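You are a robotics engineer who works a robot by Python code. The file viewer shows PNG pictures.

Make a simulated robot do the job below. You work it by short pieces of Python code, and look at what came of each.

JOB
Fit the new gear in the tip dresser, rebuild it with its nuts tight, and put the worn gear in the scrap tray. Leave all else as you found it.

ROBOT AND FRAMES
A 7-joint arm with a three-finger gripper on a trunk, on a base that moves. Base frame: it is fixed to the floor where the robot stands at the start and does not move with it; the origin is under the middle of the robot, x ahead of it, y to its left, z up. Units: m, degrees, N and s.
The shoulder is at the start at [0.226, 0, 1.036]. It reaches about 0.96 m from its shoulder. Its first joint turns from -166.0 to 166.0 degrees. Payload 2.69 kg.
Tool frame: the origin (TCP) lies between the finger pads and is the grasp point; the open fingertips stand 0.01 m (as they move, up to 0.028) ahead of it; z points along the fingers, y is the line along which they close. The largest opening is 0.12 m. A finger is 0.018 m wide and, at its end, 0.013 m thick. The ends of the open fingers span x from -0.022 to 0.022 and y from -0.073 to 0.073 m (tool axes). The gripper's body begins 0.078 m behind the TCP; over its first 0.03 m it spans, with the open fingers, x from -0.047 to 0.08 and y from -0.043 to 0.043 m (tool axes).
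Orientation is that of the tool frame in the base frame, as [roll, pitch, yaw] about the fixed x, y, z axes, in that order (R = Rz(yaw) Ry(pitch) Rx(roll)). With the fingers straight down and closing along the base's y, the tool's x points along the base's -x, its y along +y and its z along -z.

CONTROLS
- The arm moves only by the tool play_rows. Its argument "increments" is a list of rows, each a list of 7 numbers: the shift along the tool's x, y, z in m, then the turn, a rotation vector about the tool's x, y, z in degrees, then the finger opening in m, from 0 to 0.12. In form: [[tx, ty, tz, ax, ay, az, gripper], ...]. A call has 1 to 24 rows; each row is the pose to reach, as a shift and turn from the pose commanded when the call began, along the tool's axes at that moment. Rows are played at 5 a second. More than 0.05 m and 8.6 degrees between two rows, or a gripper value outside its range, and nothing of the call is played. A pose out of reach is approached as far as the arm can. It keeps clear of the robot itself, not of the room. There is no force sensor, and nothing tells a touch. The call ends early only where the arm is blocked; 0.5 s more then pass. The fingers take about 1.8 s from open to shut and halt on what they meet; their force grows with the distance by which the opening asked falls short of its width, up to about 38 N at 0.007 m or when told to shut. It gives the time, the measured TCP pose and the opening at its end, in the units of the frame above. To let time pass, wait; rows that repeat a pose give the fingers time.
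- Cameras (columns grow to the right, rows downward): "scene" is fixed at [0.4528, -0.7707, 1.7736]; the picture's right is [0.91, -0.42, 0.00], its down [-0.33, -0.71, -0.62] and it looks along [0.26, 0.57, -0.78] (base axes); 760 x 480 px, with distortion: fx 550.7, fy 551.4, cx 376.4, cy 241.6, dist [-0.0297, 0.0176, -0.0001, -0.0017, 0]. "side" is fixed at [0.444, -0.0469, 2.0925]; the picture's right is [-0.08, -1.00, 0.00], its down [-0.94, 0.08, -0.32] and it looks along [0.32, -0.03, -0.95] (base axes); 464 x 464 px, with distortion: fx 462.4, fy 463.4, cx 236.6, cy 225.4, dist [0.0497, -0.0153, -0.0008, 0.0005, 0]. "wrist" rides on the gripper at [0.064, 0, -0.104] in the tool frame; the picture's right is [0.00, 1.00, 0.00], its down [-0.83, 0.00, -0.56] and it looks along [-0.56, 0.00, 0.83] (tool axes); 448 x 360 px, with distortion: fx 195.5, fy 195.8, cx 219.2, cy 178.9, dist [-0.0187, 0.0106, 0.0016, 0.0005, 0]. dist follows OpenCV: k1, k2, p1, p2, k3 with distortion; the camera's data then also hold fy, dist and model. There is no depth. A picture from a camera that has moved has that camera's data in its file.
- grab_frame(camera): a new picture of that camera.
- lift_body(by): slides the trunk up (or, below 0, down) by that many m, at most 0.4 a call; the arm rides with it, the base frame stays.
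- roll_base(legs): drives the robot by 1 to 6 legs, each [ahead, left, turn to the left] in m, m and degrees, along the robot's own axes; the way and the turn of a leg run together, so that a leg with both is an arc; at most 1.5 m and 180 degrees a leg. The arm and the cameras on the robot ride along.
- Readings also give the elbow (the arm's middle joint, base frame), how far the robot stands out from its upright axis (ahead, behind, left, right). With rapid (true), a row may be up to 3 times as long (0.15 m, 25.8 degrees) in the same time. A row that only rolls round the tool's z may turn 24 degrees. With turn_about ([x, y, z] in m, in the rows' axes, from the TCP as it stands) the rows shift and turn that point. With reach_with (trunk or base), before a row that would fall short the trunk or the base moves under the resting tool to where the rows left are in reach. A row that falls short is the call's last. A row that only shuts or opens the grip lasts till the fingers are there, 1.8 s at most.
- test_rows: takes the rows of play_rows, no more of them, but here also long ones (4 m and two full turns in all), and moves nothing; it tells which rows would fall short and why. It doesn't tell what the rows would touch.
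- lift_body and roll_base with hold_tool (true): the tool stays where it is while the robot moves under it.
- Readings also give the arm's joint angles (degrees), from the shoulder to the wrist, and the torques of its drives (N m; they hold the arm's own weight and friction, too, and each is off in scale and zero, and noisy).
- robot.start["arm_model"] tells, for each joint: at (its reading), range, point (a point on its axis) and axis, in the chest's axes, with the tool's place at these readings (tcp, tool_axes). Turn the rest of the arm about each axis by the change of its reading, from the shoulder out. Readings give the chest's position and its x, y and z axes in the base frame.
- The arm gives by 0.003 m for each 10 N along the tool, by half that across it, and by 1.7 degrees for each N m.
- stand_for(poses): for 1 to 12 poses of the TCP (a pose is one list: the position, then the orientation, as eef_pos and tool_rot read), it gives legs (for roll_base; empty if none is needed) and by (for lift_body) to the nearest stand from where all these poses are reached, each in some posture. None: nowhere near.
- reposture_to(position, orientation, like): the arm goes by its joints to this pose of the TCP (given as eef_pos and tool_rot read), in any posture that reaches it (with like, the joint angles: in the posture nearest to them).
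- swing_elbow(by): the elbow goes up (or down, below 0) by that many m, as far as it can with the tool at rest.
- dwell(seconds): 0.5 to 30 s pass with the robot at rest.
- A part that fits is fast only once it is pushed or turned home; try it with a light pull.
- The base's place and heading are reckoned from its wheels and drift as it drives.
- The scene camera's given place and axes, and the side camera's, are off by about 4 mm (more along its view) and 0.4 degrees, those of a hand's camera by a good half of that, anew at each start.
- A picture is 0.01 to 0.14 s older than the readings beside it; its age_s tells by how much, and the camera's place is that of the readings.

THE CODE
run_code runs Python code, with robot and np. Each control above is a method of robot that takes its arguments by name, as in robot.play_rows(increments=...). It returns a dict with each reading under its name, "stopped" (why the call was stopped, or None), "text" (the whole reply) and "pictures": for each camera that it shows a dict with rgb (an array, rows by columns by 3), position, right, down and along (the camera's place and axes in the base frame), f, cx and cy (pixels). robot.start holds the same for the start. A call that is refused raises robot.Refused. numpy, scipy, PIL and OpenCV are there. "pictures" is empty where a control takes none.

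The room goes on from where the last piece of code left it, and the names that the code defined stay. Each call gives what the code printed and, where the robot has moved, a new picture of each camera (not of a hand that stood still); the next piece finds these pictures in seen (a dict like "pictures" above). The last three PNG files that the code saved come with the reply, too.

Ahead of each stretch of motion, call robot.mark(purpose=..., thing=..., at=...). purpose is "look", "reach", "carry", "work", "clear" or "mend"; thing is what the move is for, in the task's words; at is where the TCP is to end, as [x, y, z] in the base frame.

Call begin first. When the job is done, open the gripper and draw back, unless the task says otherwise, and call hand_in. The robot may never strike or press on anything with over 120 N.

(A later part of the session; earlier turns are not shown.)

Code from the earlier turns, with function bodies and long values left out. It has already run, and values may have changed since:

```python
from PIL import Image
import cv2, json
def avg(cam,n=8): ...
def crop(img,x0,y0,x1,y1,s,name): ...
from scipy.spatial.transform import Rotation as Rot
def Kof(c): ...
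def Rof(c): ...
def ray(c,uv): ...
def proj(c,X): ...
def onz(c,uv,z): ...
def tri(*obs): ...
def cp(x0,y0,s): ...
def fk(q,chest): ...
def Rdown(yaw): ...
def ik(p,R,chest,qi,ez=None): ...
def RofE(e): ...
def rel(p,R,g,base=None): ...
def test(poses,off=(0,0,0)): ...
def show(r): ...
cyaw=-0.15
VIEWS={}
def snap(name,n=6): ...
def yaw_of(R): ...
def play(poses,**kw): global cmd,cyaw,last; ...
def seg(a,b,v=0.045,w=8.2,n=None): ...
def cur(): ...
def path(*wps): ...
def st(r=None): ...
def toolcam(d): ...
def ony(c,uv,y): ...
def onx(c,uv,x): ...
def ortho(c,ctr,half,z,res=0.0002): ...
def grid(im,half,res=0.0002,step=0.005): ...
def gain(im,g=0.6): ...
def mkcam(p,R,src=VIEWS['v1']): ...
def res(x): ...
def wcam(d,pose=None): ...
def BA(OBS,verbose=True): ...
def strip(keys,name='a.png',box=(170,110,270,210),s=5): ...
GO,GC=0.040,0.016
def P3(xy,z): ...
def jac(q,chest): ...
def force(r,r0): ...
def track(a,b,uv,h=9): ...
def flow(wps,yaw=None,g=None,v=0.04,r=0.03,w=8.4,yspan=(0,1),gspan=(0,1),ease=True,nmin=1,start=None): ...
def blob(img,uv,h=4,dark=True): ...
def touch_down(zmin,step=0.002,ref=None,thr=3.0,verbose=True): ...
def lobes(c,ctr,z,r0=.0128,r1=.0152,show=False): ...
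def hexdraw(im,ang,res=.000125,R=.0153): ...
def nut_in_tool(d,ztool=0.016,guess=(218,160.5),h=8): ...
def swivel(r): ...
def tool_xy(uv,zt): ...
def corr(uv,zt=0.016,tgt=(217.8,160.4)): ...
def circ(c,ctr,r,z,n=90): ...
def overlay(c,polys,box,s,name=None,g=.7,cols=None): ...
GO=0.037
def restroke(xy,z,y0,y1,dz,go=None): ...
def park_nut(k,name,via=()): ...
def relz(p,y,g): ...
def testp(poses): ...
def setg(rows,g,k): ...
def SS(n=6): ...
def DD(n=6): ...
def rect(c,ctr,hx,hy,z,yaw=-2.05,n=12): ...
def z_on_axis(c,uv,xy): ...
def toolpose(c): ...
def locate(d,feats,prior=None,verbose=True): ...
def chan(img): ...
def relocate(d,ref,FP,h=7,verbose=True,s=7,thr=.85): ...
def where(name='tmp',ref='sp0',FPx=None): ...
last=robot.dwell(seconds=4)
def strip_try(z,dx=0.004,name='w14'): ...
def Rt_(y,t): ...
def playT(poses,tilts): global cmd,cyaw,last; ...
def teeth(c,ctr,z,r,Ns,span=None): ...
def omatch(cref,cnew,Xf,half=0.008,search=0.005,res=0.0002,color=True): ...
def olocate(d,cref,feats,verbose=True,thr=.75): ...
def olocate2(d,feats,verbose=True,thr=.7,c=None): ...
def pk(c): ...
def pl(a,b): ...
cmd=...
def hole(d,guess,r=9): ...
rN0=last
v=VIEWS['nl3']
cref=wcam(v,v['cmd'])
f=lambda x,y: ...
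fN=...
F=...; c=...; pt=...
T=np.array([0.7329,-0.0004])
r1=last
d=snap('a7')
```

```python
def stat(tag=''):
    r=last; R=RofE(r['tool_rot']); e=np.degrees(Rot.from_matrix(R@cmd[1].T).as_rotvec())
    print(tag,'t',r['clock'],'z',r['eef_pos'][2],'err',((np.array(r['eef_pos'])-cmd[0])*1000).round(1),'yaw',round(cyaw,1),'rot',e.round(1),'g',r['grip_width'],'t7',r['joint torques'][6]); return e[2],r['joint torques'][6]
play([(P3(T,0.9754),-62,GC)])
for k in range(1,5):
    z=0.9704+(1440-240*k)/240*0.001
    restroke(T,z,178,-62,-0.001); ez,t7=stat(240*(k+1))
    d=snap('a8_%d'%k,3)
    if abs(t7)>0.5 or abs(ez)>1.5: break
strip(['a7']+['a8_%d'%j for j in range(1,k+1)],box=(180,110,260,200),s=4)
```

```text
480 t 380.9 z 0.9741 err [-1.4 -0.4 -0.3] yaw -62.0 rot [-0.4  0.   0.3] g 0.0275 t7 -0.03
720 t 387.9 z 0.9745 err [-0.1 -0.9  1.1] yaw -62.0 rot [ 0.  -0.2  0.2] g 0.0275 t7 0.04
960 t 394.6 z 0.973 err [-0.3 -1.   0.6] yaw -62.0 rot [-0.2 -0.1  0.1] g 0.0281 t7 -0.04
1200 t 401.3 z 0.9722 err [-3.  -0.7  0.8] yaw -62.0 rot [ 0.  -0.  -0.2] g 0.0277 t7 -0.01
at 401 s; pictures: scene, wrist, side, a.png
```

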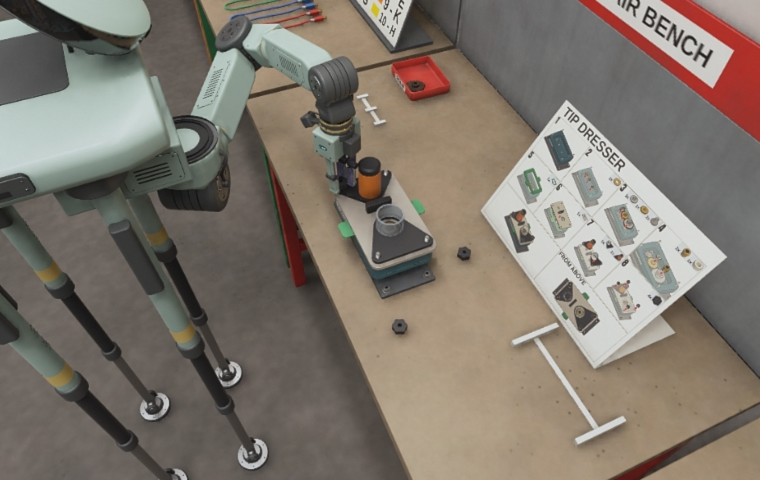

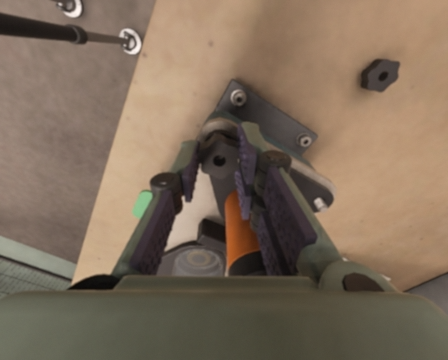

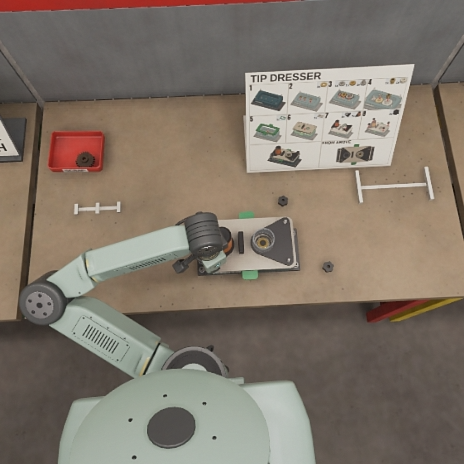

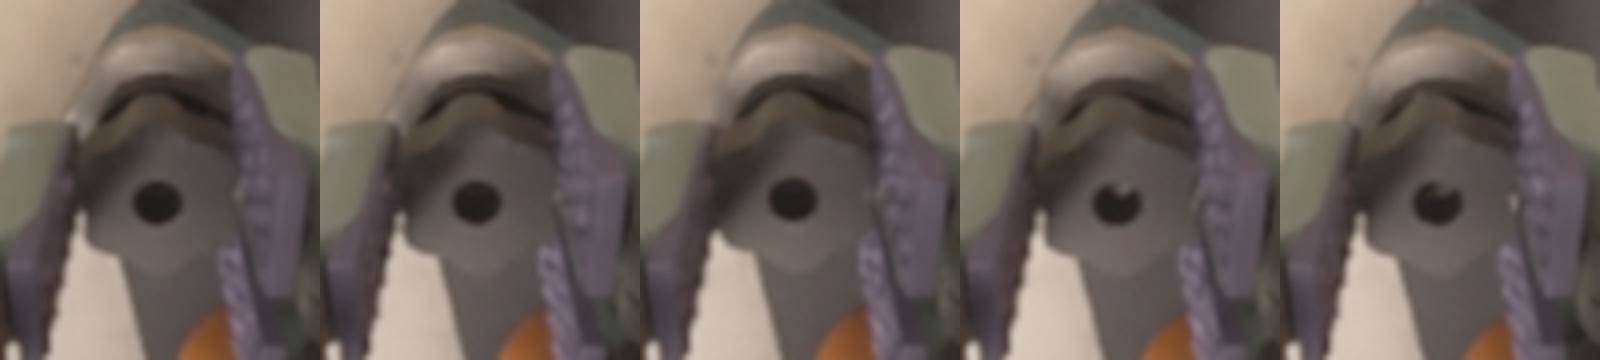

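```python
z=0.9714
restroke(T,z,178,11,-0.0007); ez,t7=stat(1367)
tot=1367
while cyaw>-62 and abs(t7)<0.5 and abs(ez)<1.5:
    s_=min(12.2,cyaw+62); tot+=s_
    play([(cmd[0]-[0,0,s_/240*0.001],cyaw-s_,GC)]); ez,t7=stat(round(tot))
d=snap('a9')
strip(['nl1','a9'],box=(160,100,280,220),s=6)
```

```text
1367 t 407.0 z 0.9714 err [-0.7 -0.1  0.7] yaw 11.0 rot [0.1 0.  0.2] g 0.0277 t7 -0.03
1379 t 407.6 z 0.9714 err [-0.7 -0.1  0.8] yaw -1.2 rot [ 0.2 -0.   0.1] g 0.0277 t7 -0.09
1391 t 408.2 z 0.9713 err [-0.7 -0.2  0.7] yaw -13.4 rot [ 0.  -0.  -0.1] g 0.0277 t7 -0.15
1404 t 408.8 z 0.9713 err [-0.7 -0.3  0.8] yaw -25.6 rot [ 0.1 -0.   0.1] g 0.0277 t7 -0.19
1416 t 409.3 z 0.9712 err [-0.8 -0.4  0.7] yaw -37.8 rot [ 0.1 -0.1  0.2] g 0.0277 t7 -0.01
1428 t 409.8 z 0.9712 err [-0.8 -0.4  0.8] yaw -50.0 rot [ 0.1 -0.2  0. ] g 0.0277 t7 -0.04
1440 t 410.3 z 0.9712 err [-0.9 -0.4  0.8] yaw -62.0 rot [-0.  -0.1  0.4] g 0.0277 t7 0.0
at 410 s; pictures: scene, wrist, side, a.png
```

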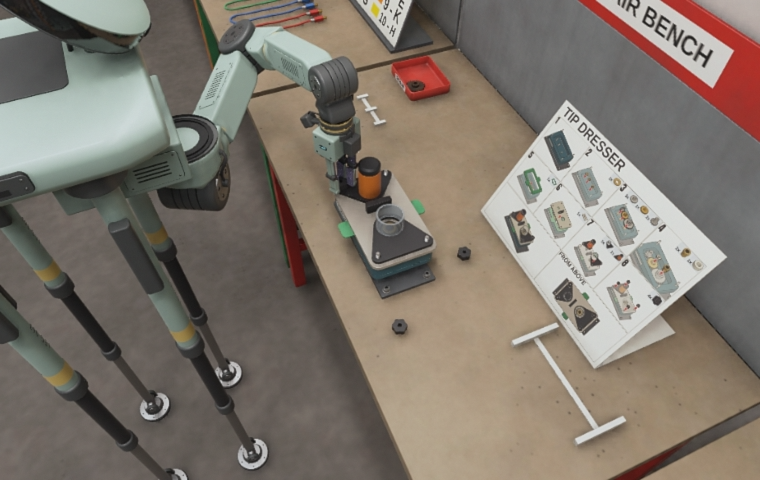

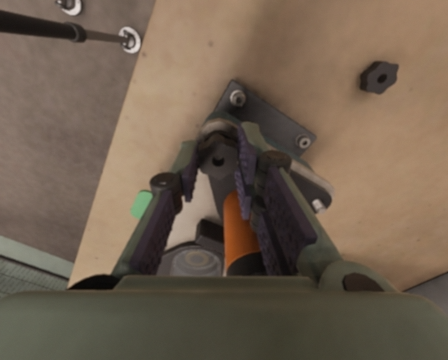

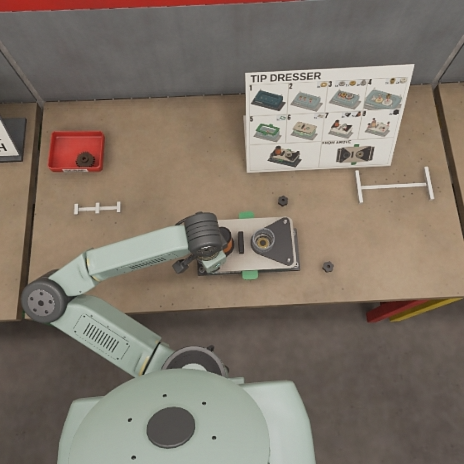

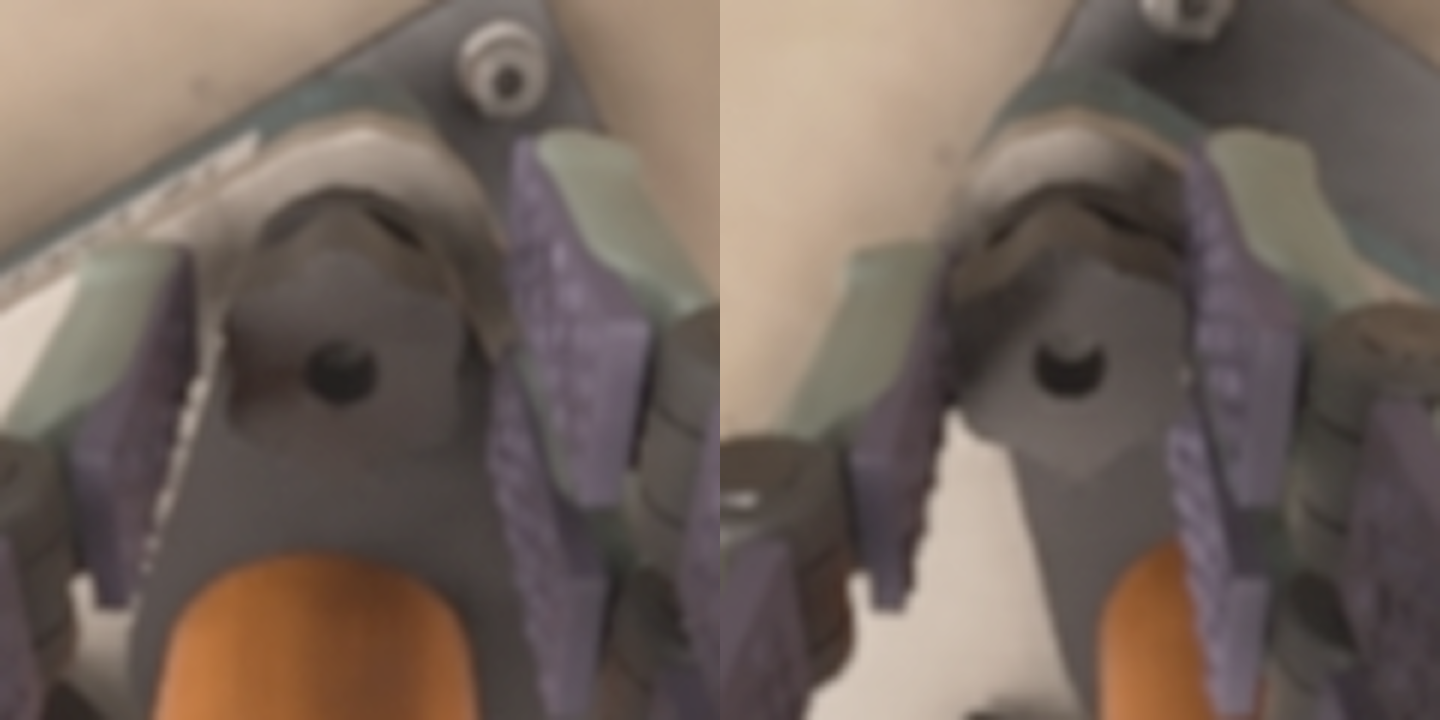

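```python
z=0.9704
restroke(T,z,58,46,0); tot=1452; ez,t7=stat(tot)
while cyaw>-62 and abs(t7)<0.45 and abs(ez)<1.3:
    s_=min(12,cyaw+62); tot+=s_
    play([(cmd[0]-[0,0,s_/240*0.001],cyaw-s_,GC)]); ez,t7=stat(round(tot))
d=snap('a10')
strip(['a9','a10'],box=(160,100,280,220),s=6)
```

```text
1452 t 413.9 z 0.9723 err [-0.4 -1.8  1.9] yaw 46.0 rot [0.  0.  0.7] g 0.0277 t7 0.21
1464 t 414.6 z 0.9723 err [-0.4 -1.8  2. ] yaw 34.0 rot [-0.2 -0.1  0.9] g 0.0277 t7 0.34
1476 t 415.1 z 0.9722 err [-0.2 -1.8  1.9] yaw 22.0 rot [-0.3 -0.1  1.1] g 0.0277 t7 0.45
at 415 s; pictures: scene, wrist, side, a.png
```

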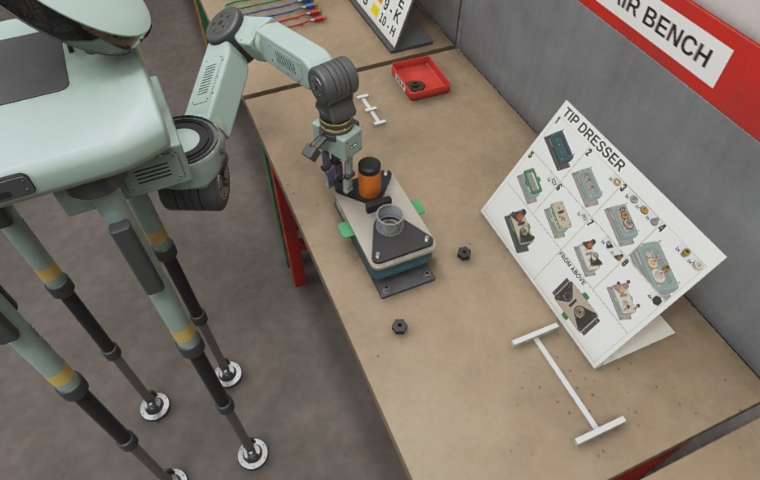

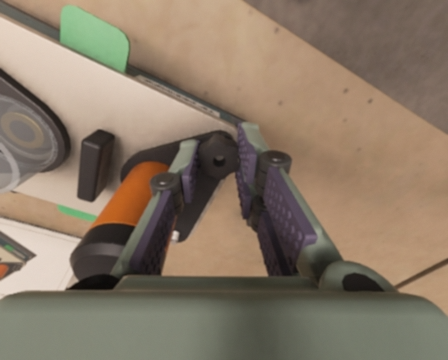

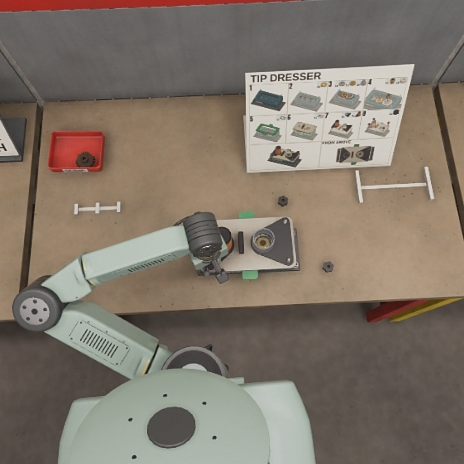

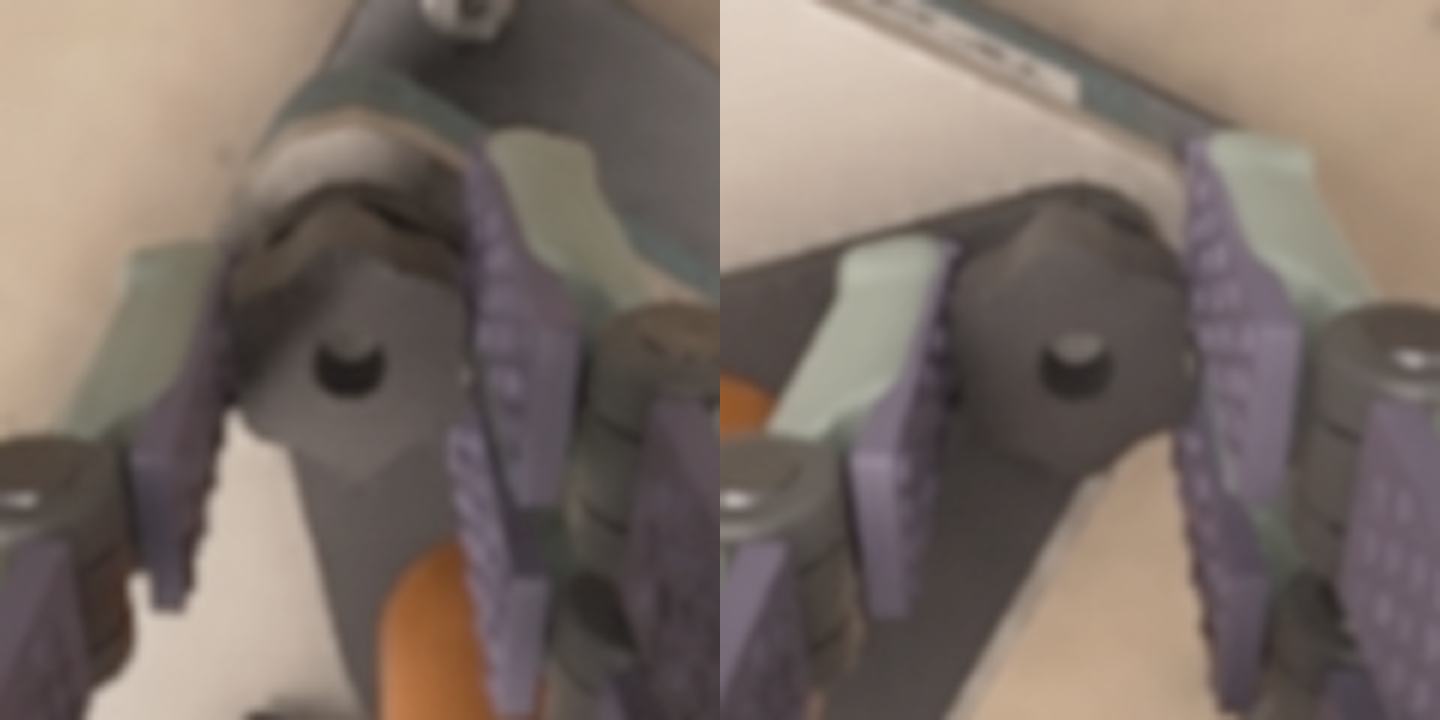

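```python
for i in range(4):
    s_=8; tot+=s_
    play([(cmd[0],cyaw-s_,GC)]); ez,t7=stat(round(tot))
    d=snap('a11_%d'%i,4)
    if t7>0.72 or ez>2.2 or last['grip_width']>0.0290: break
strip(['a10']+['a11_%d'%j for j in range(i+1)],box=(185,125,255,195),s=5)
```

```text
1484 t 415.6 z 0.9723 err [-0.7 -2.2  2. ] yaw 14.0 rot [-0.4  0.2  1.2] g 0.0277 t7 0.55
1492 t 416.2 z 0.9715 err [-2.  -0.6  1.2] yaw 6.0 rot [-0.3 -0.   1.2] g 0.0276 t7 0.39
1500 t 416.7 z 0.9712 err [-4.  -0.8  0.9] yaw -2.0 rot [-0.2 -0.1  0.6] g 0.0276 t7 0.3
1508 t 417.2 z 0.9706 err [-3.  -0.1  0.3] yaw -10.0 rot [-0.2  0.   1.2] g 0.0276 t7 0.58
at 417 s; pictures: scene, wrist, side, a.png
```

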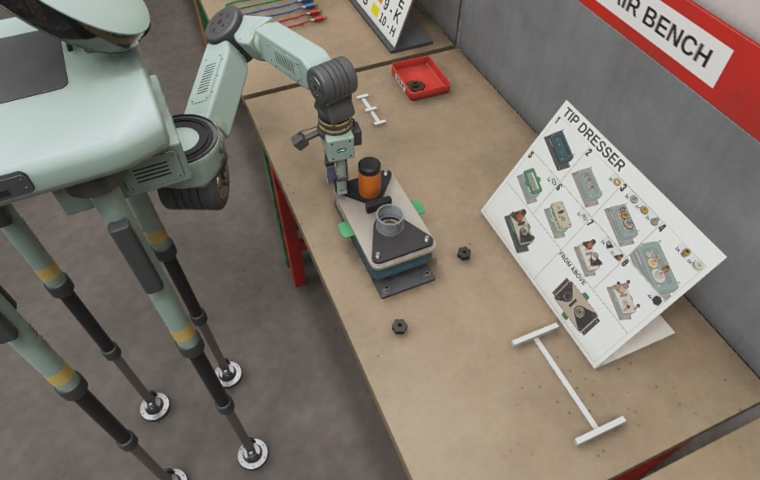

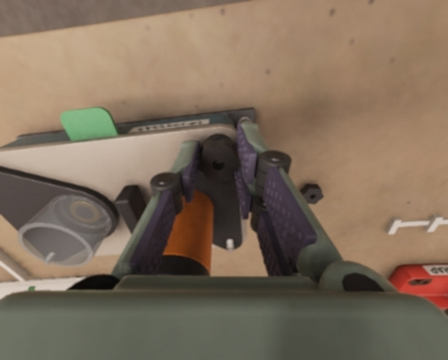

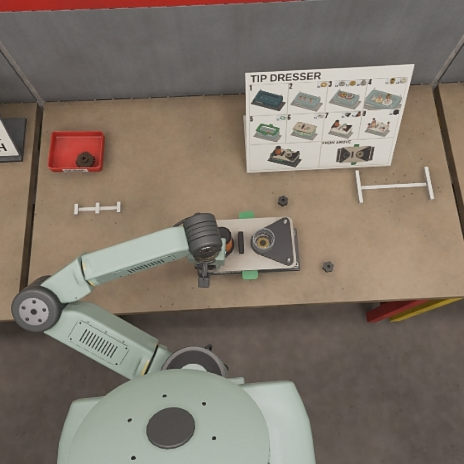

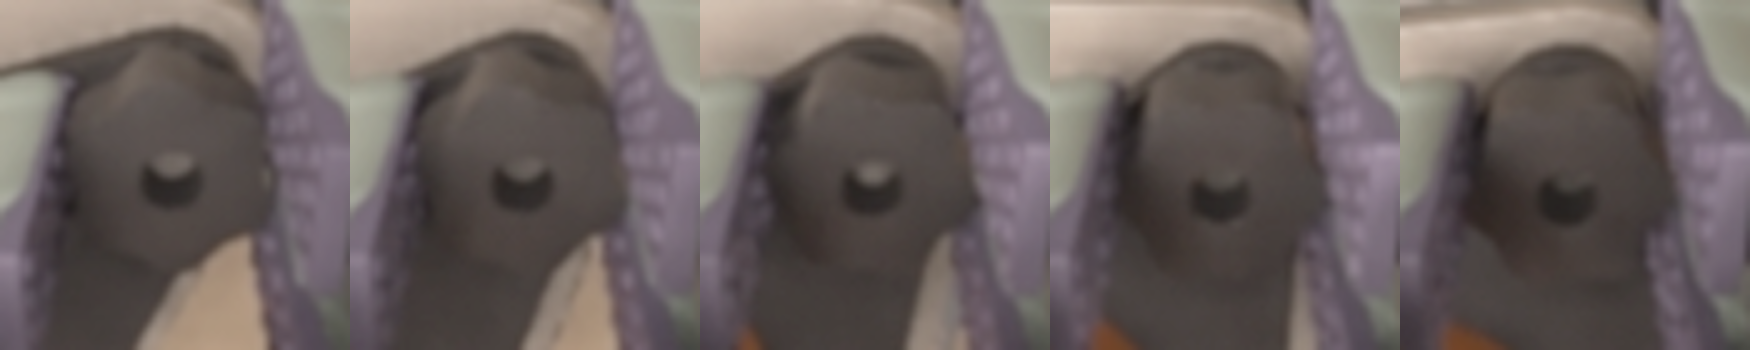

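```python
def nutview(k,zt=None,half=0.021):
    v=VIEWS[k]; c=wcam(v,(v['cmd'][0],v['meas'][1])); 
    uv=hole(v,(218.5,161)) if zt is None else zt
    ctr=onz(c,uv,v['cmd'][0][2]-0.016)
    im=ortho(c,ctr,half,ctr[2],0.0001).astype(np.float32)
    lo,hi=np.percentile(im[110:310,110:310],[2,98]); im=np.clip((im-lo*.8)/(hi*1.3-lo*.8),0,1)**.8*255
    im=np.ascontiguousarray(im.astype(np.uint8)); n=im.shape[0]//2
    for a in range(28,388,60):
        # lobe direction = tool x at yaw a
        dx,dy=-np.cos(np.radians(a)),-np.sin(np.radians(a))
        cv2.line(im,(int(n-dy*170),int(n-dx*170)),(int(n-dy*205),int(n-dx*205)),(0,255,0),1)
    return im
Image.fromarray(np.vstack([np.hstack([nutview(k) for k in ks]) for ks in [['nl1','a9','a10','a11_0'],['a11_1','a11_2','a11_3','fl1']]])).save('a.png')
```

```text
at 417 s; pictures: a.png
```

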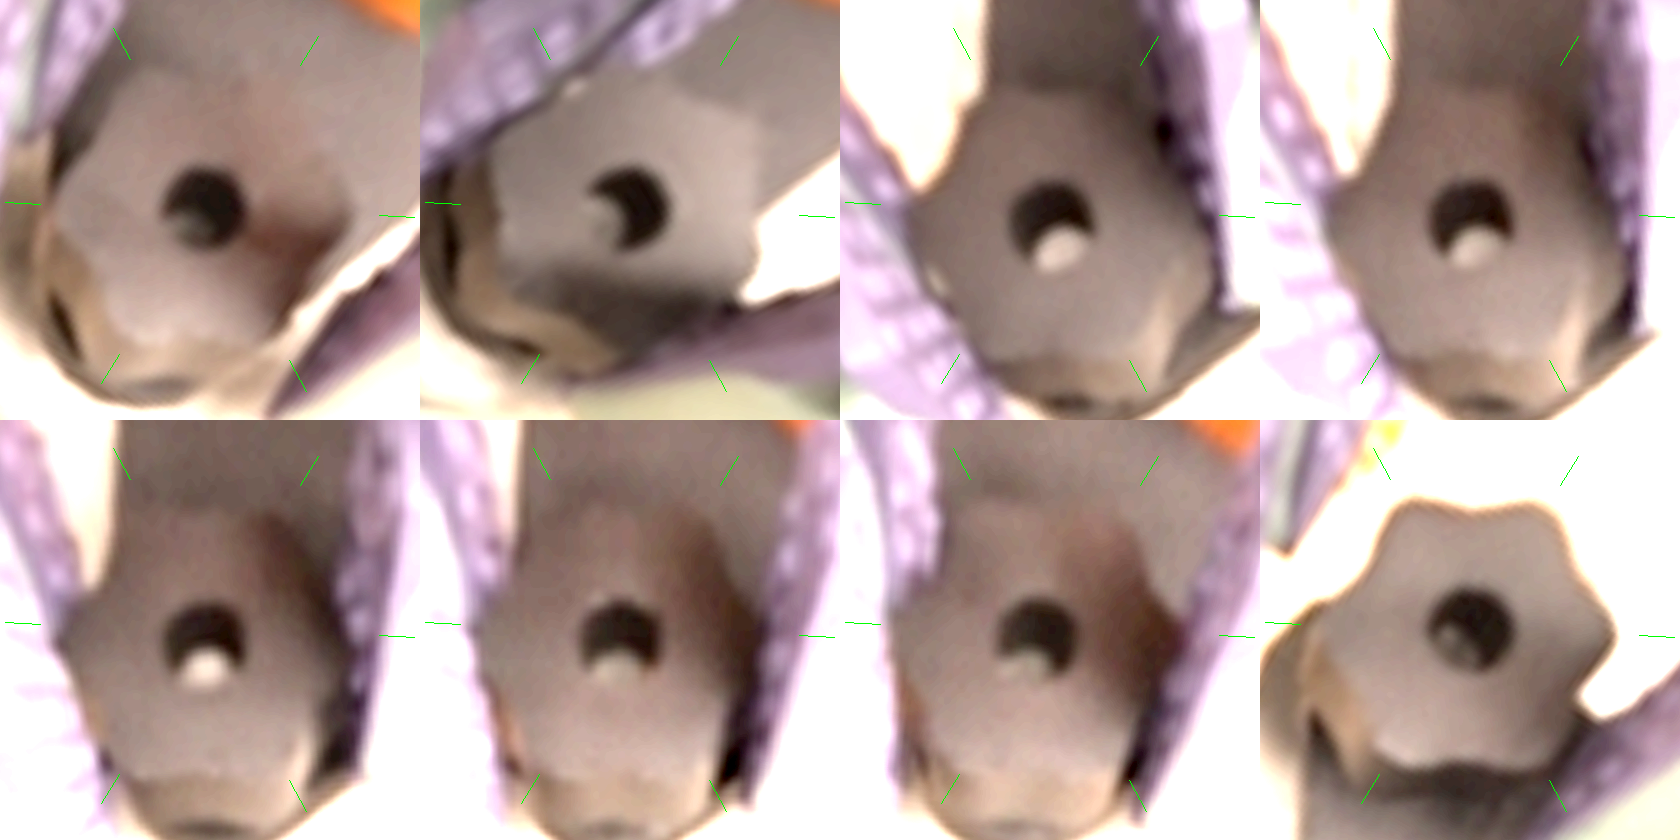

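```python
T=cmd[0][:2].copy()
robot.mark(purpose="clear",thing="nut",at=[T[0],T[1],1.003])
play([(cmd[0],cyaw,GO),(cmd[0],cyaw,GO)])
d=snap('a12',4)
N0=np.array([0.8500,0.1098])
robot.mark(purpose="reach",thing="nut",at=[N0[0],N0[1],0.881])
rows=flow([P3(T,1.003),np.array([0.74,0.05,1.003]),P3(N0,0.99),P3(N0,0.905)],yaw=20,r=[0.012,0.025,0.05],yspan=(0.3,0.9),v=0.035)
rows+=[(P3(N0,0.900),20,GO)]
print([(r[0].round(3).tolist(),round(r[1])) for r in rows])
play(rows); st()
d=snap('b0'); uv=hole(d,(218,147.5)); print(uv)
strip(['a12','p7','b0'],box=(170,110,270,210),s=6)
```

```text
[([0.733, -0.0, 0.983], -10), ([0.734, 0.004, 1.001], -10), ([0.737, 0.029, 1.003], -10), ([0.751, 0.054, 1.002], -7), ([0.778, 0.07, 0.999], -2), ([0.806, 0.086, 0.995], 2), ([0.832, 0.1, 0.986], 7), ([0.847, 0.108, 0.962], 11), ([0.85, 0.11, 0.937], 16), ([0.85, 0.11, 0.918], 20), ([0.85, 0.11, 0.905], 20), ([0.85, 0.11, 0.9], 20)]
t 420.7 pos [0.8492, 0.1084, 0.9002] err mm [-0.8 -1.4  0.2] yaw 20 rot err [-0.1  0.2  0.3] g 0.0374 q7 109.8 tau [-0.7, 15.53, -9.47, -2.22, -0.05, -0.07, -0.03]
[218.3244 153.9331]
at 421 s; pictures: scene, wrist, side, a.png
```

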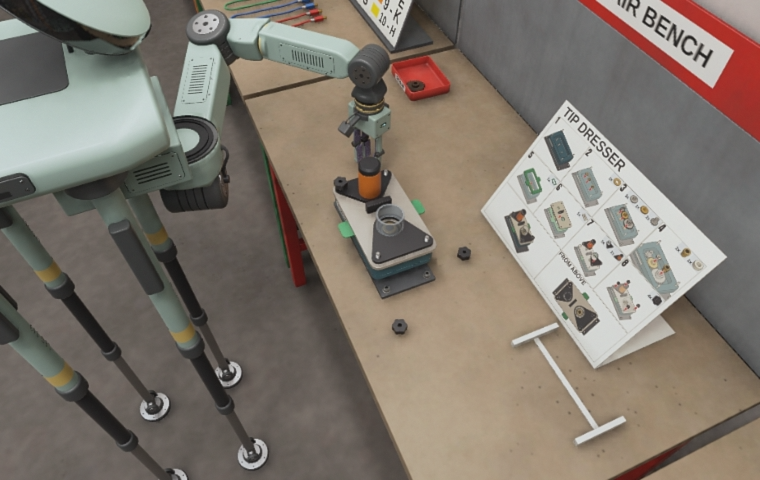

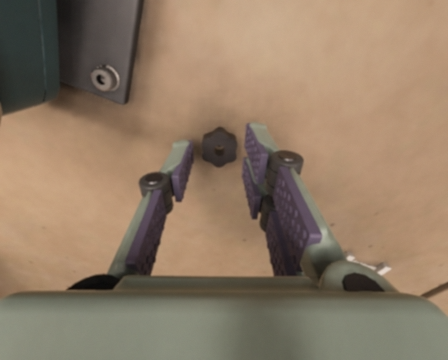

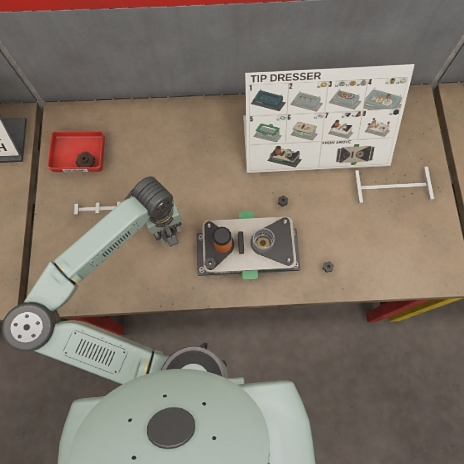

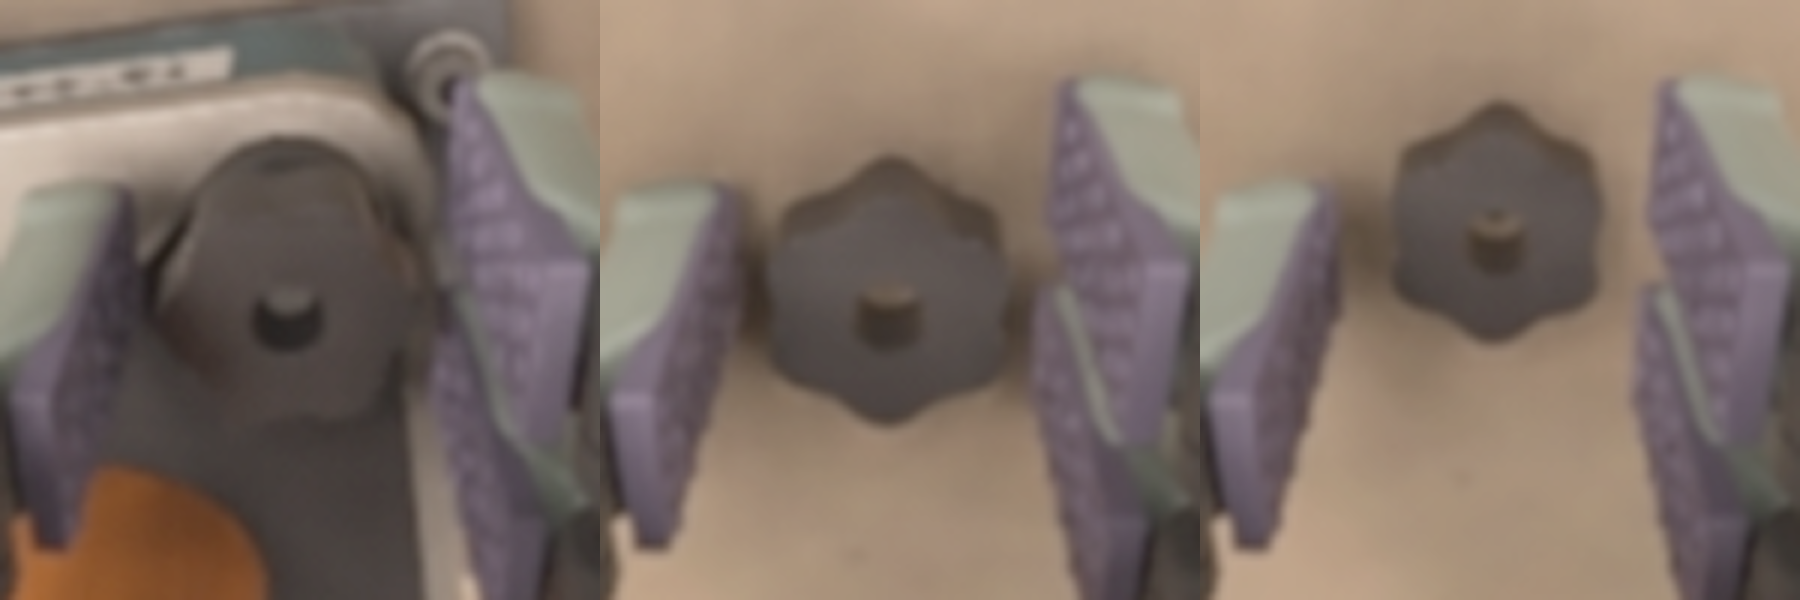

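```python
e=tool_xy((218.8,149.7),0.0347)-tool_xy((218.3,160.5),0.016); c_=(cmd[1]@e)[:2]; print(e,c_)
N1=N0+c_*0.7
play(flow([P3(N1,0.8808)],v=0.012)); 
play([(cmd[0],20,GC),(cmd[0],20,GC)]); st()
d=snap('b1'); assert 0.027<last['grip_width']<0.0295
T=np.array([0.8369,-0.0036])
robot.mark(purpose="carry",thing="nut",at=[T[0],T[1],0.9764])
rows=flow([P3(N1,1.003),P3(T,1.003),P3(T,0.989)],yaw=67,r=[0.04,0.012],v=0.03,yspan=(0.15,0.85))
rows+=[(P3(T,0.987),67,GC)]
print([(r[0].round(3).tolist(),round(r[1])) for r in rows])
play(rows); st(); rN0=last
d=snap('b2')
strip(['p6','b1'],box=(180,120,260,200),s=6,name='b.png')
strip(['fl_1419','b2'],box=(0,0,448,300),s=2)
```

```text
[-0.0008  0.0002  0.0187] [0.0007 0.0005]
t 422.6 pos [0.8493, 0.1103, 0.8798] err mm [-1.2  0.1 -1. ] yaw 20 rot err [-0.3  0.1  0.2] g 0.028 q7 109.6 tau [-0.14, 14.99, -9.24, -2.06, -0.03, -0.02, -0.07]
[([0.85, 0.11, 0.892], 20), ([0.85, 0.11, 0.909], 22), ([0.85, 0.11, 0.93], 28), ([0.85, 0.11, 0.955], 34), ([0.85, 0.107, 0.982], 40), ([0.848, 0.088, 1.0], 47), ([0.845, 0.061, 1.003], 53), ([0.842, 0.036, 1.003], 59), ([0.839, 0.015, 1.003], 65), ([0.837, -0.001, 0.999], 67), ([0.837, -0.004, 0.989], 67), ([0.837, -0.004, 0.987], 67)]
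t 425.3 pos [0.8347, -0.0035, 0.9871] err mm [-2.2  0.1  0.1] yaw 67 rot err [-0.1  0.2 -0.2] g 0.028 q7 48.4 tau [-0.47, 13.93, -8.81, -3.71, 0.04, -0.11, -0.05]
at 425 s; pictures: scene, wrist, side, b.png, a.png
```

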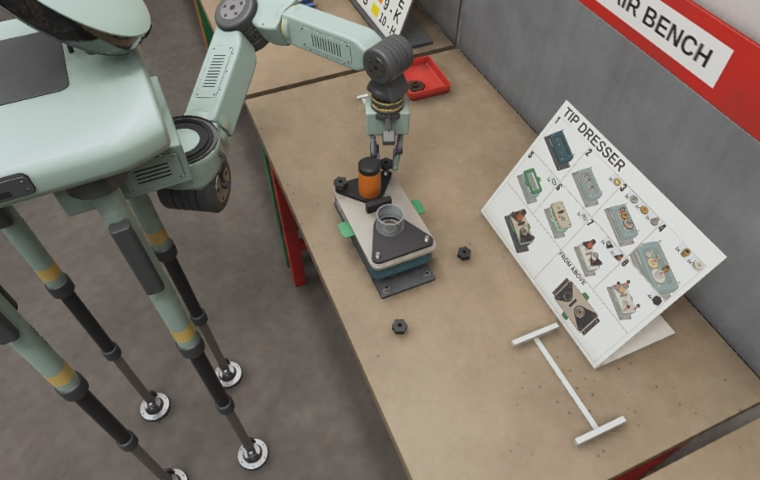

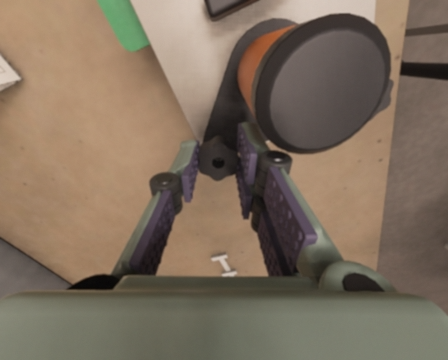

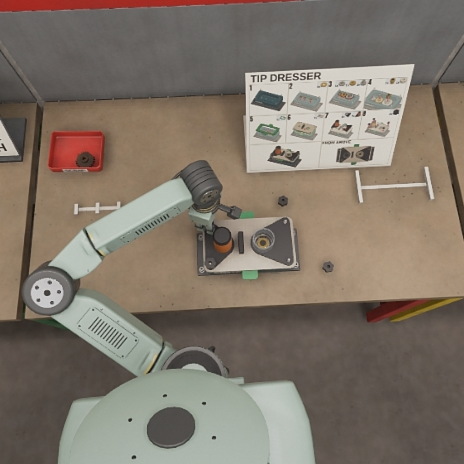

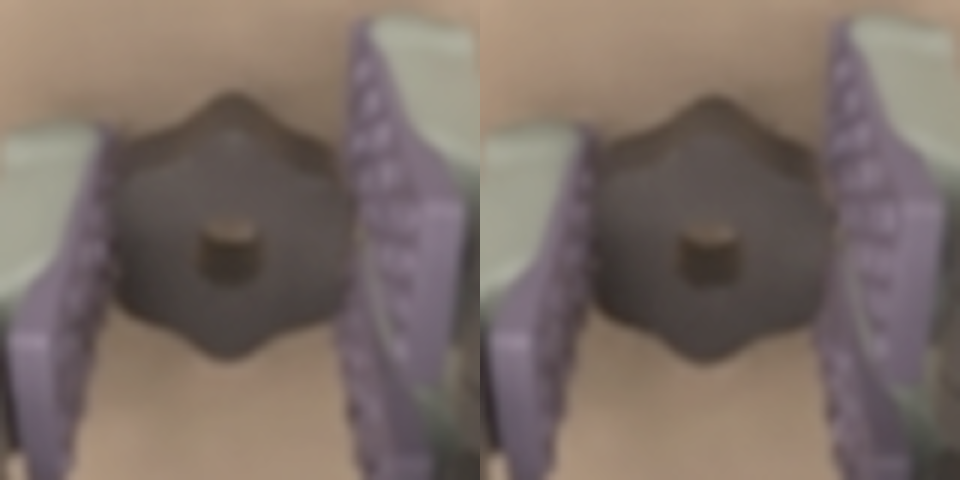

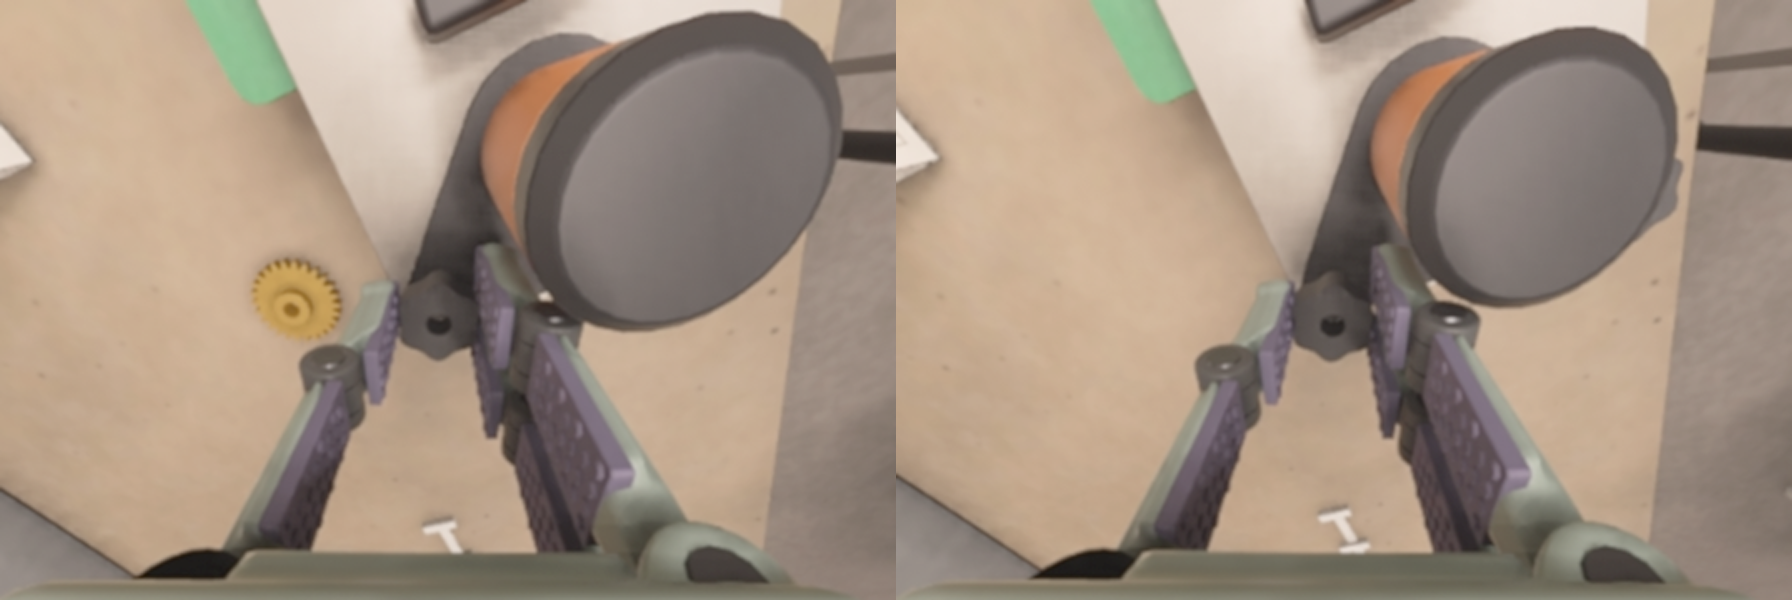

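```python
v=VIEWS['fl_1419']; cref=wcam(v,(np.array([0.8369,-0.0036,0.9764]),v['cmd'][1]))
f=lambda x,y:(x/2-.25,y/2-.25)
fN=[(cref,onz(cref,f(255,102),0.925),0.006),(cref,onz(cref,f(28,160),0.852),0.008),(cref,onz(cref,f(432,36),0.932),0.005),(cref,onz(cref,f(440,528),0.85),0.02),(cref,onz(cref,f(774,331),0.848),0.008),(cref,onz(cref,f(773,291),0.848),0.007)]
def relstud(d,uvn=None):
    c,pt,Rt=olocate2(d,fN,thr=.6); pr=toolpose(cref)[0]
    print('rel to on-stud pose',((pt-pr)*1000).round(1)); return pt-pr
relstud(VIEWS['b2'])
strip(['fl_1419','b2'],box=(190,130,250,190),s=10)
```

```text
tool [ 0.8357 -0.0025  0.9868] -cmd [-1.2  1.1 -0.2] rot [ 0.35  0.09 -0.16] 6 of 6 resid [[-0.5, -0.4], [0.1, -0.0], [0.2, 0.5], [-0.2, 0.1], [0.1, 0.0], [-0.1, -0.2]]
rel to on-stud pose [-1.2  1.1 10.4]
at 425 s; pictures: a.png
```

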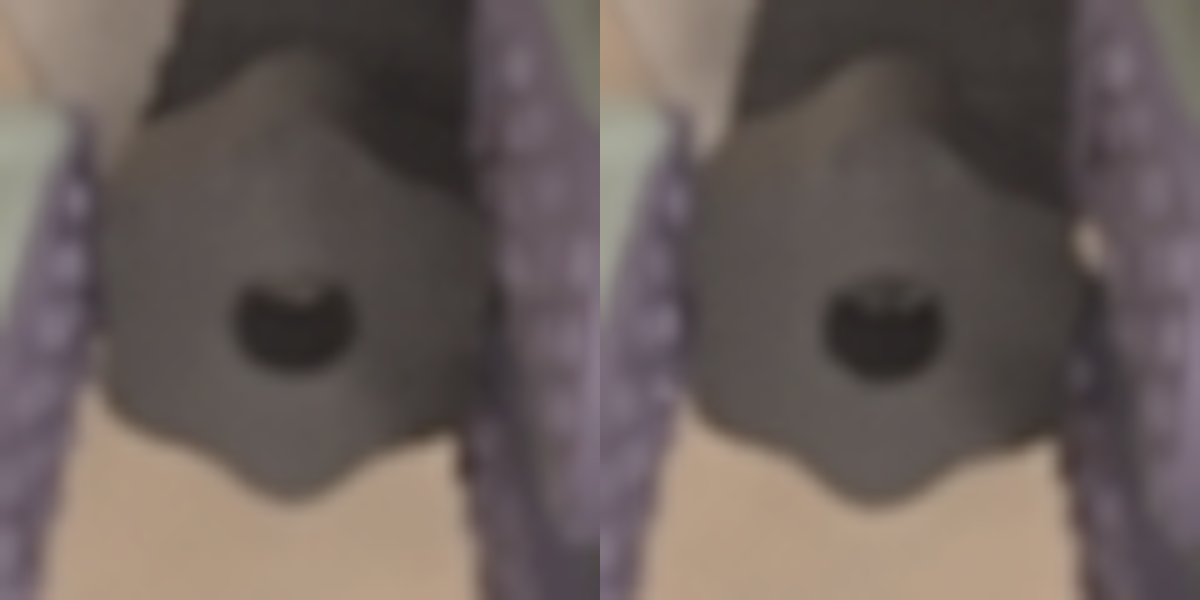

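```python
T1=T+[0.0003,-0.0008]
play(flow([P3(T1,0.9845),P3(T1,0.9790)],v=0.003,r=0.001)); stat(); F=force(last,rN0); print(F)
d=snap('b3'); rl=relstud(d)
assert F[2]>-4 and rl[2]<0.0045
play(flow([P3(T1,0.9745)],v=0.003)); stat(); F=force(last,rN0); print(F)
d=snap('b4'); rl=relstud(d)
robot.mark(purpose="work",thing="nut",at=[T[0],T[1],0.9704])
play(seg(cur(),(P3(T,0.9742),-53,GC),w=23.9)); stat(); r1=last
d=snap('b5')
play([(P3(T,0.9795),-53,GC)]); stat(); print(force(last,r1))
d=snap('b6')
strip(['b4','b5','b6'],box=(160,100,280,220),s=4)
```

```text
t 426.4 z 0.9797 err [-0.5 -0.3  0.7] yaw 67.0 rot [0.1 0.2 0.3] g 0.028 t7 -0.09
[-0.3 -0.6 -2.1]
tool [ 0.8352 -0.0033  0.9798] -cmd [-2.   1.1  0.8] rot [0.31 0.05 0.27] 6 of 6 resid [[-1.3, -0.7], [0.1, 0.1], [0.1, 0.2], [-0.2, 0.1], [0.1, -0.0], [0.0, -0.2]]
rel to on-stud pose [-1.7  0.3  3.4]
 t 427.1 z 0.9755 err [-1.7 -0.6  1. ] yaw 67.0 rot [-0.1  0.1  0.3] g 0.0281 t7 -0.11
[0.3 2.5 1.7]
tool [ 0.8352 -0.0033  0.9761] -cmd [-2.   1.1  1.6] rot [ 0.1  -0.03  0.16] 6 of 6 resid [[-0.8, -0.1], [0.1, -0.1], [0.2, 0.8], [0.0, 0.2], [0.4, -0.0], [-0.3, -0.2]]
rel to on-stud pose [-1.7  0.3 -0.3]
 t 428.8 z 0.9754 err [-1.  -0.9  1.2] yaw -53.0 rot [ 0.3  0.1 -0.1] g 0.0281 t7 0.02
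 t 429.1 z 0.9755 err [-1.  -0.9 -4. ] yaw -53 rot [ 0.4  0.2 -0.2] g 0.0281 t7 -0.11
[-0.1  0.7 12.2]
at 429 s; pictures: scene, wrist, side, a.png
```

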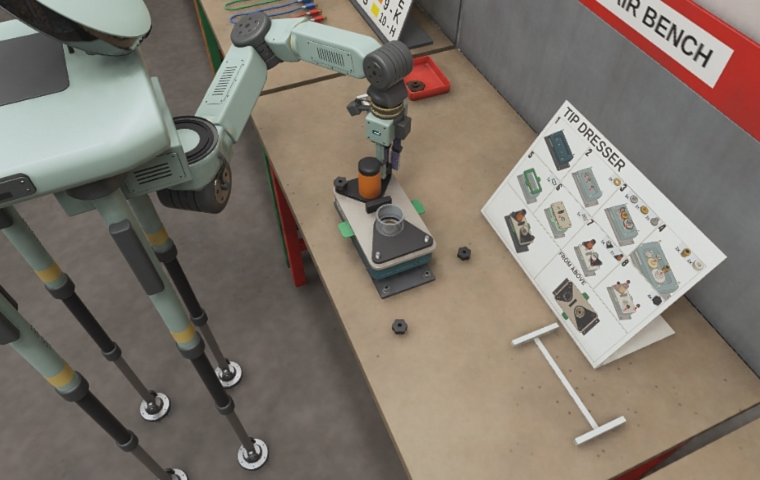

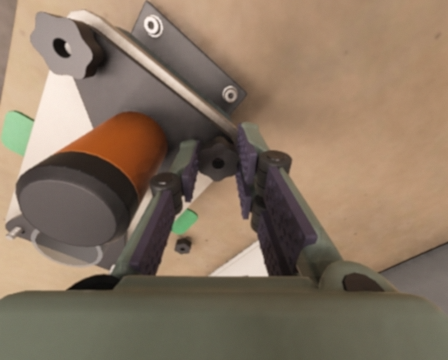

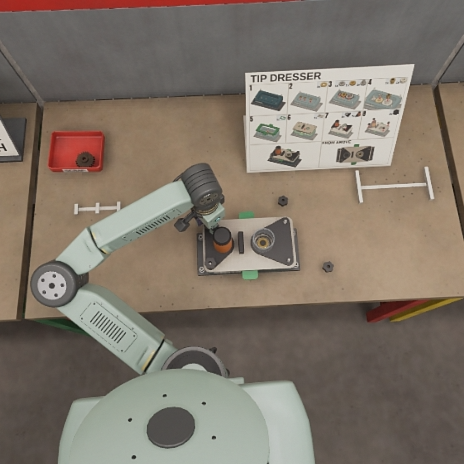

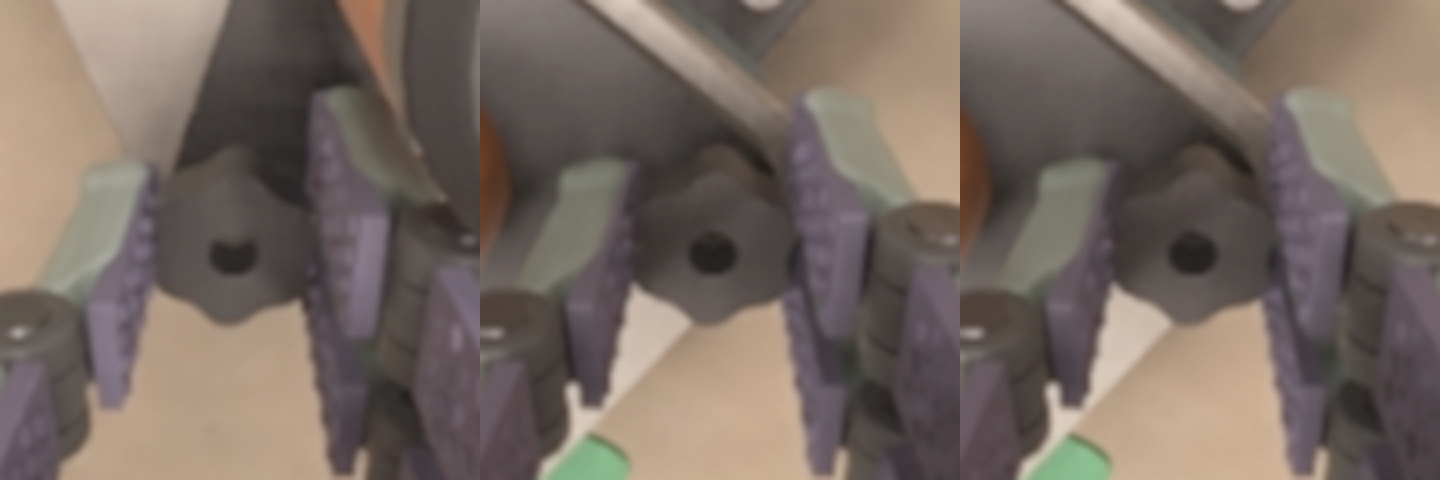

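```python
play([(P3(T,0.9760),-53,GC)])
for k in range(1,11):
    z=0.9706+(1440-120*k)/240*0.001
    restroke(T,z,67,-53,-0.0005); ez,t7=stat(120*(k+1))
    d=snap('b7_%d'%k,3)
    if abs(t7)>0.35 or abs(ez)>1.3: break
strip(['b7_%d'%j for j in range(1,k+1,2)]+['b7_%d'%k],box=(185,120,255,195),s=4)
```

```text
240 t 434.2 z 0.975 err [-2.4 -0.9 -0.6] yaw -53.0 rot [ 0.1 -0.  -0. ] g 0.0281 t7 -0.01
360 t 438.7 z 0.9771 err [-0.8 -1.   2. ] yaw -53.0 rot [-0.2 -0.1  0.1] g 0.0281 t7 -0.03
480 t 443.3 z 0.9753 err [-0.9  0.   0.7] yaw -53.0 rot [-0.   0.   0.2] g 0.0275 t7 -0.02
600 t 447.8 z 0.9756 err [-1.  -1.1  1.5] yaw -53.0 rot [-0.2  0.2 -0.1] g 0.0288 t7 0.05
720 t 452.1 z 0.9742 err [-0.7 -2.   0.6] yaw -53.0 rot [-0.3  0.   0.3] g 0.028 t7 -0.04
840 t 457.1 z 0.9727 err [-0.9 -0.3 -0.4] yaw -53.0 rot [-0.   0.   0.1] g 0.0278 t7 0.01
960 t 461.8 z 0.974 err [-1.3 -1.   1.4] yaw -53.0 rot [-0.3 -0.1 -0. ] g 0.0282 t7 -0.05
1080 t 466.3 z 0.9731 err [-1.4 -0.2  1. ] yaw -53.0 rot [ 0.   0.1 -0.1] g 0.0277 t7 -0.06
1200 t 471.0 z 0.9718 err [-0.9  0.7  0.2] yaw -53.0 rot [ 0.1 -0.2  0.2] g 0.0277 t7 -0.02
1320 t 475.5 z 0.9721 err [-1.5 -2.2  1. ] yaw -53.0 rot [ 0.1 -0.   0.2] g 0.0277 t7 -0.07
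at 476 s; pictures: scene, wrist, side, a.png
```

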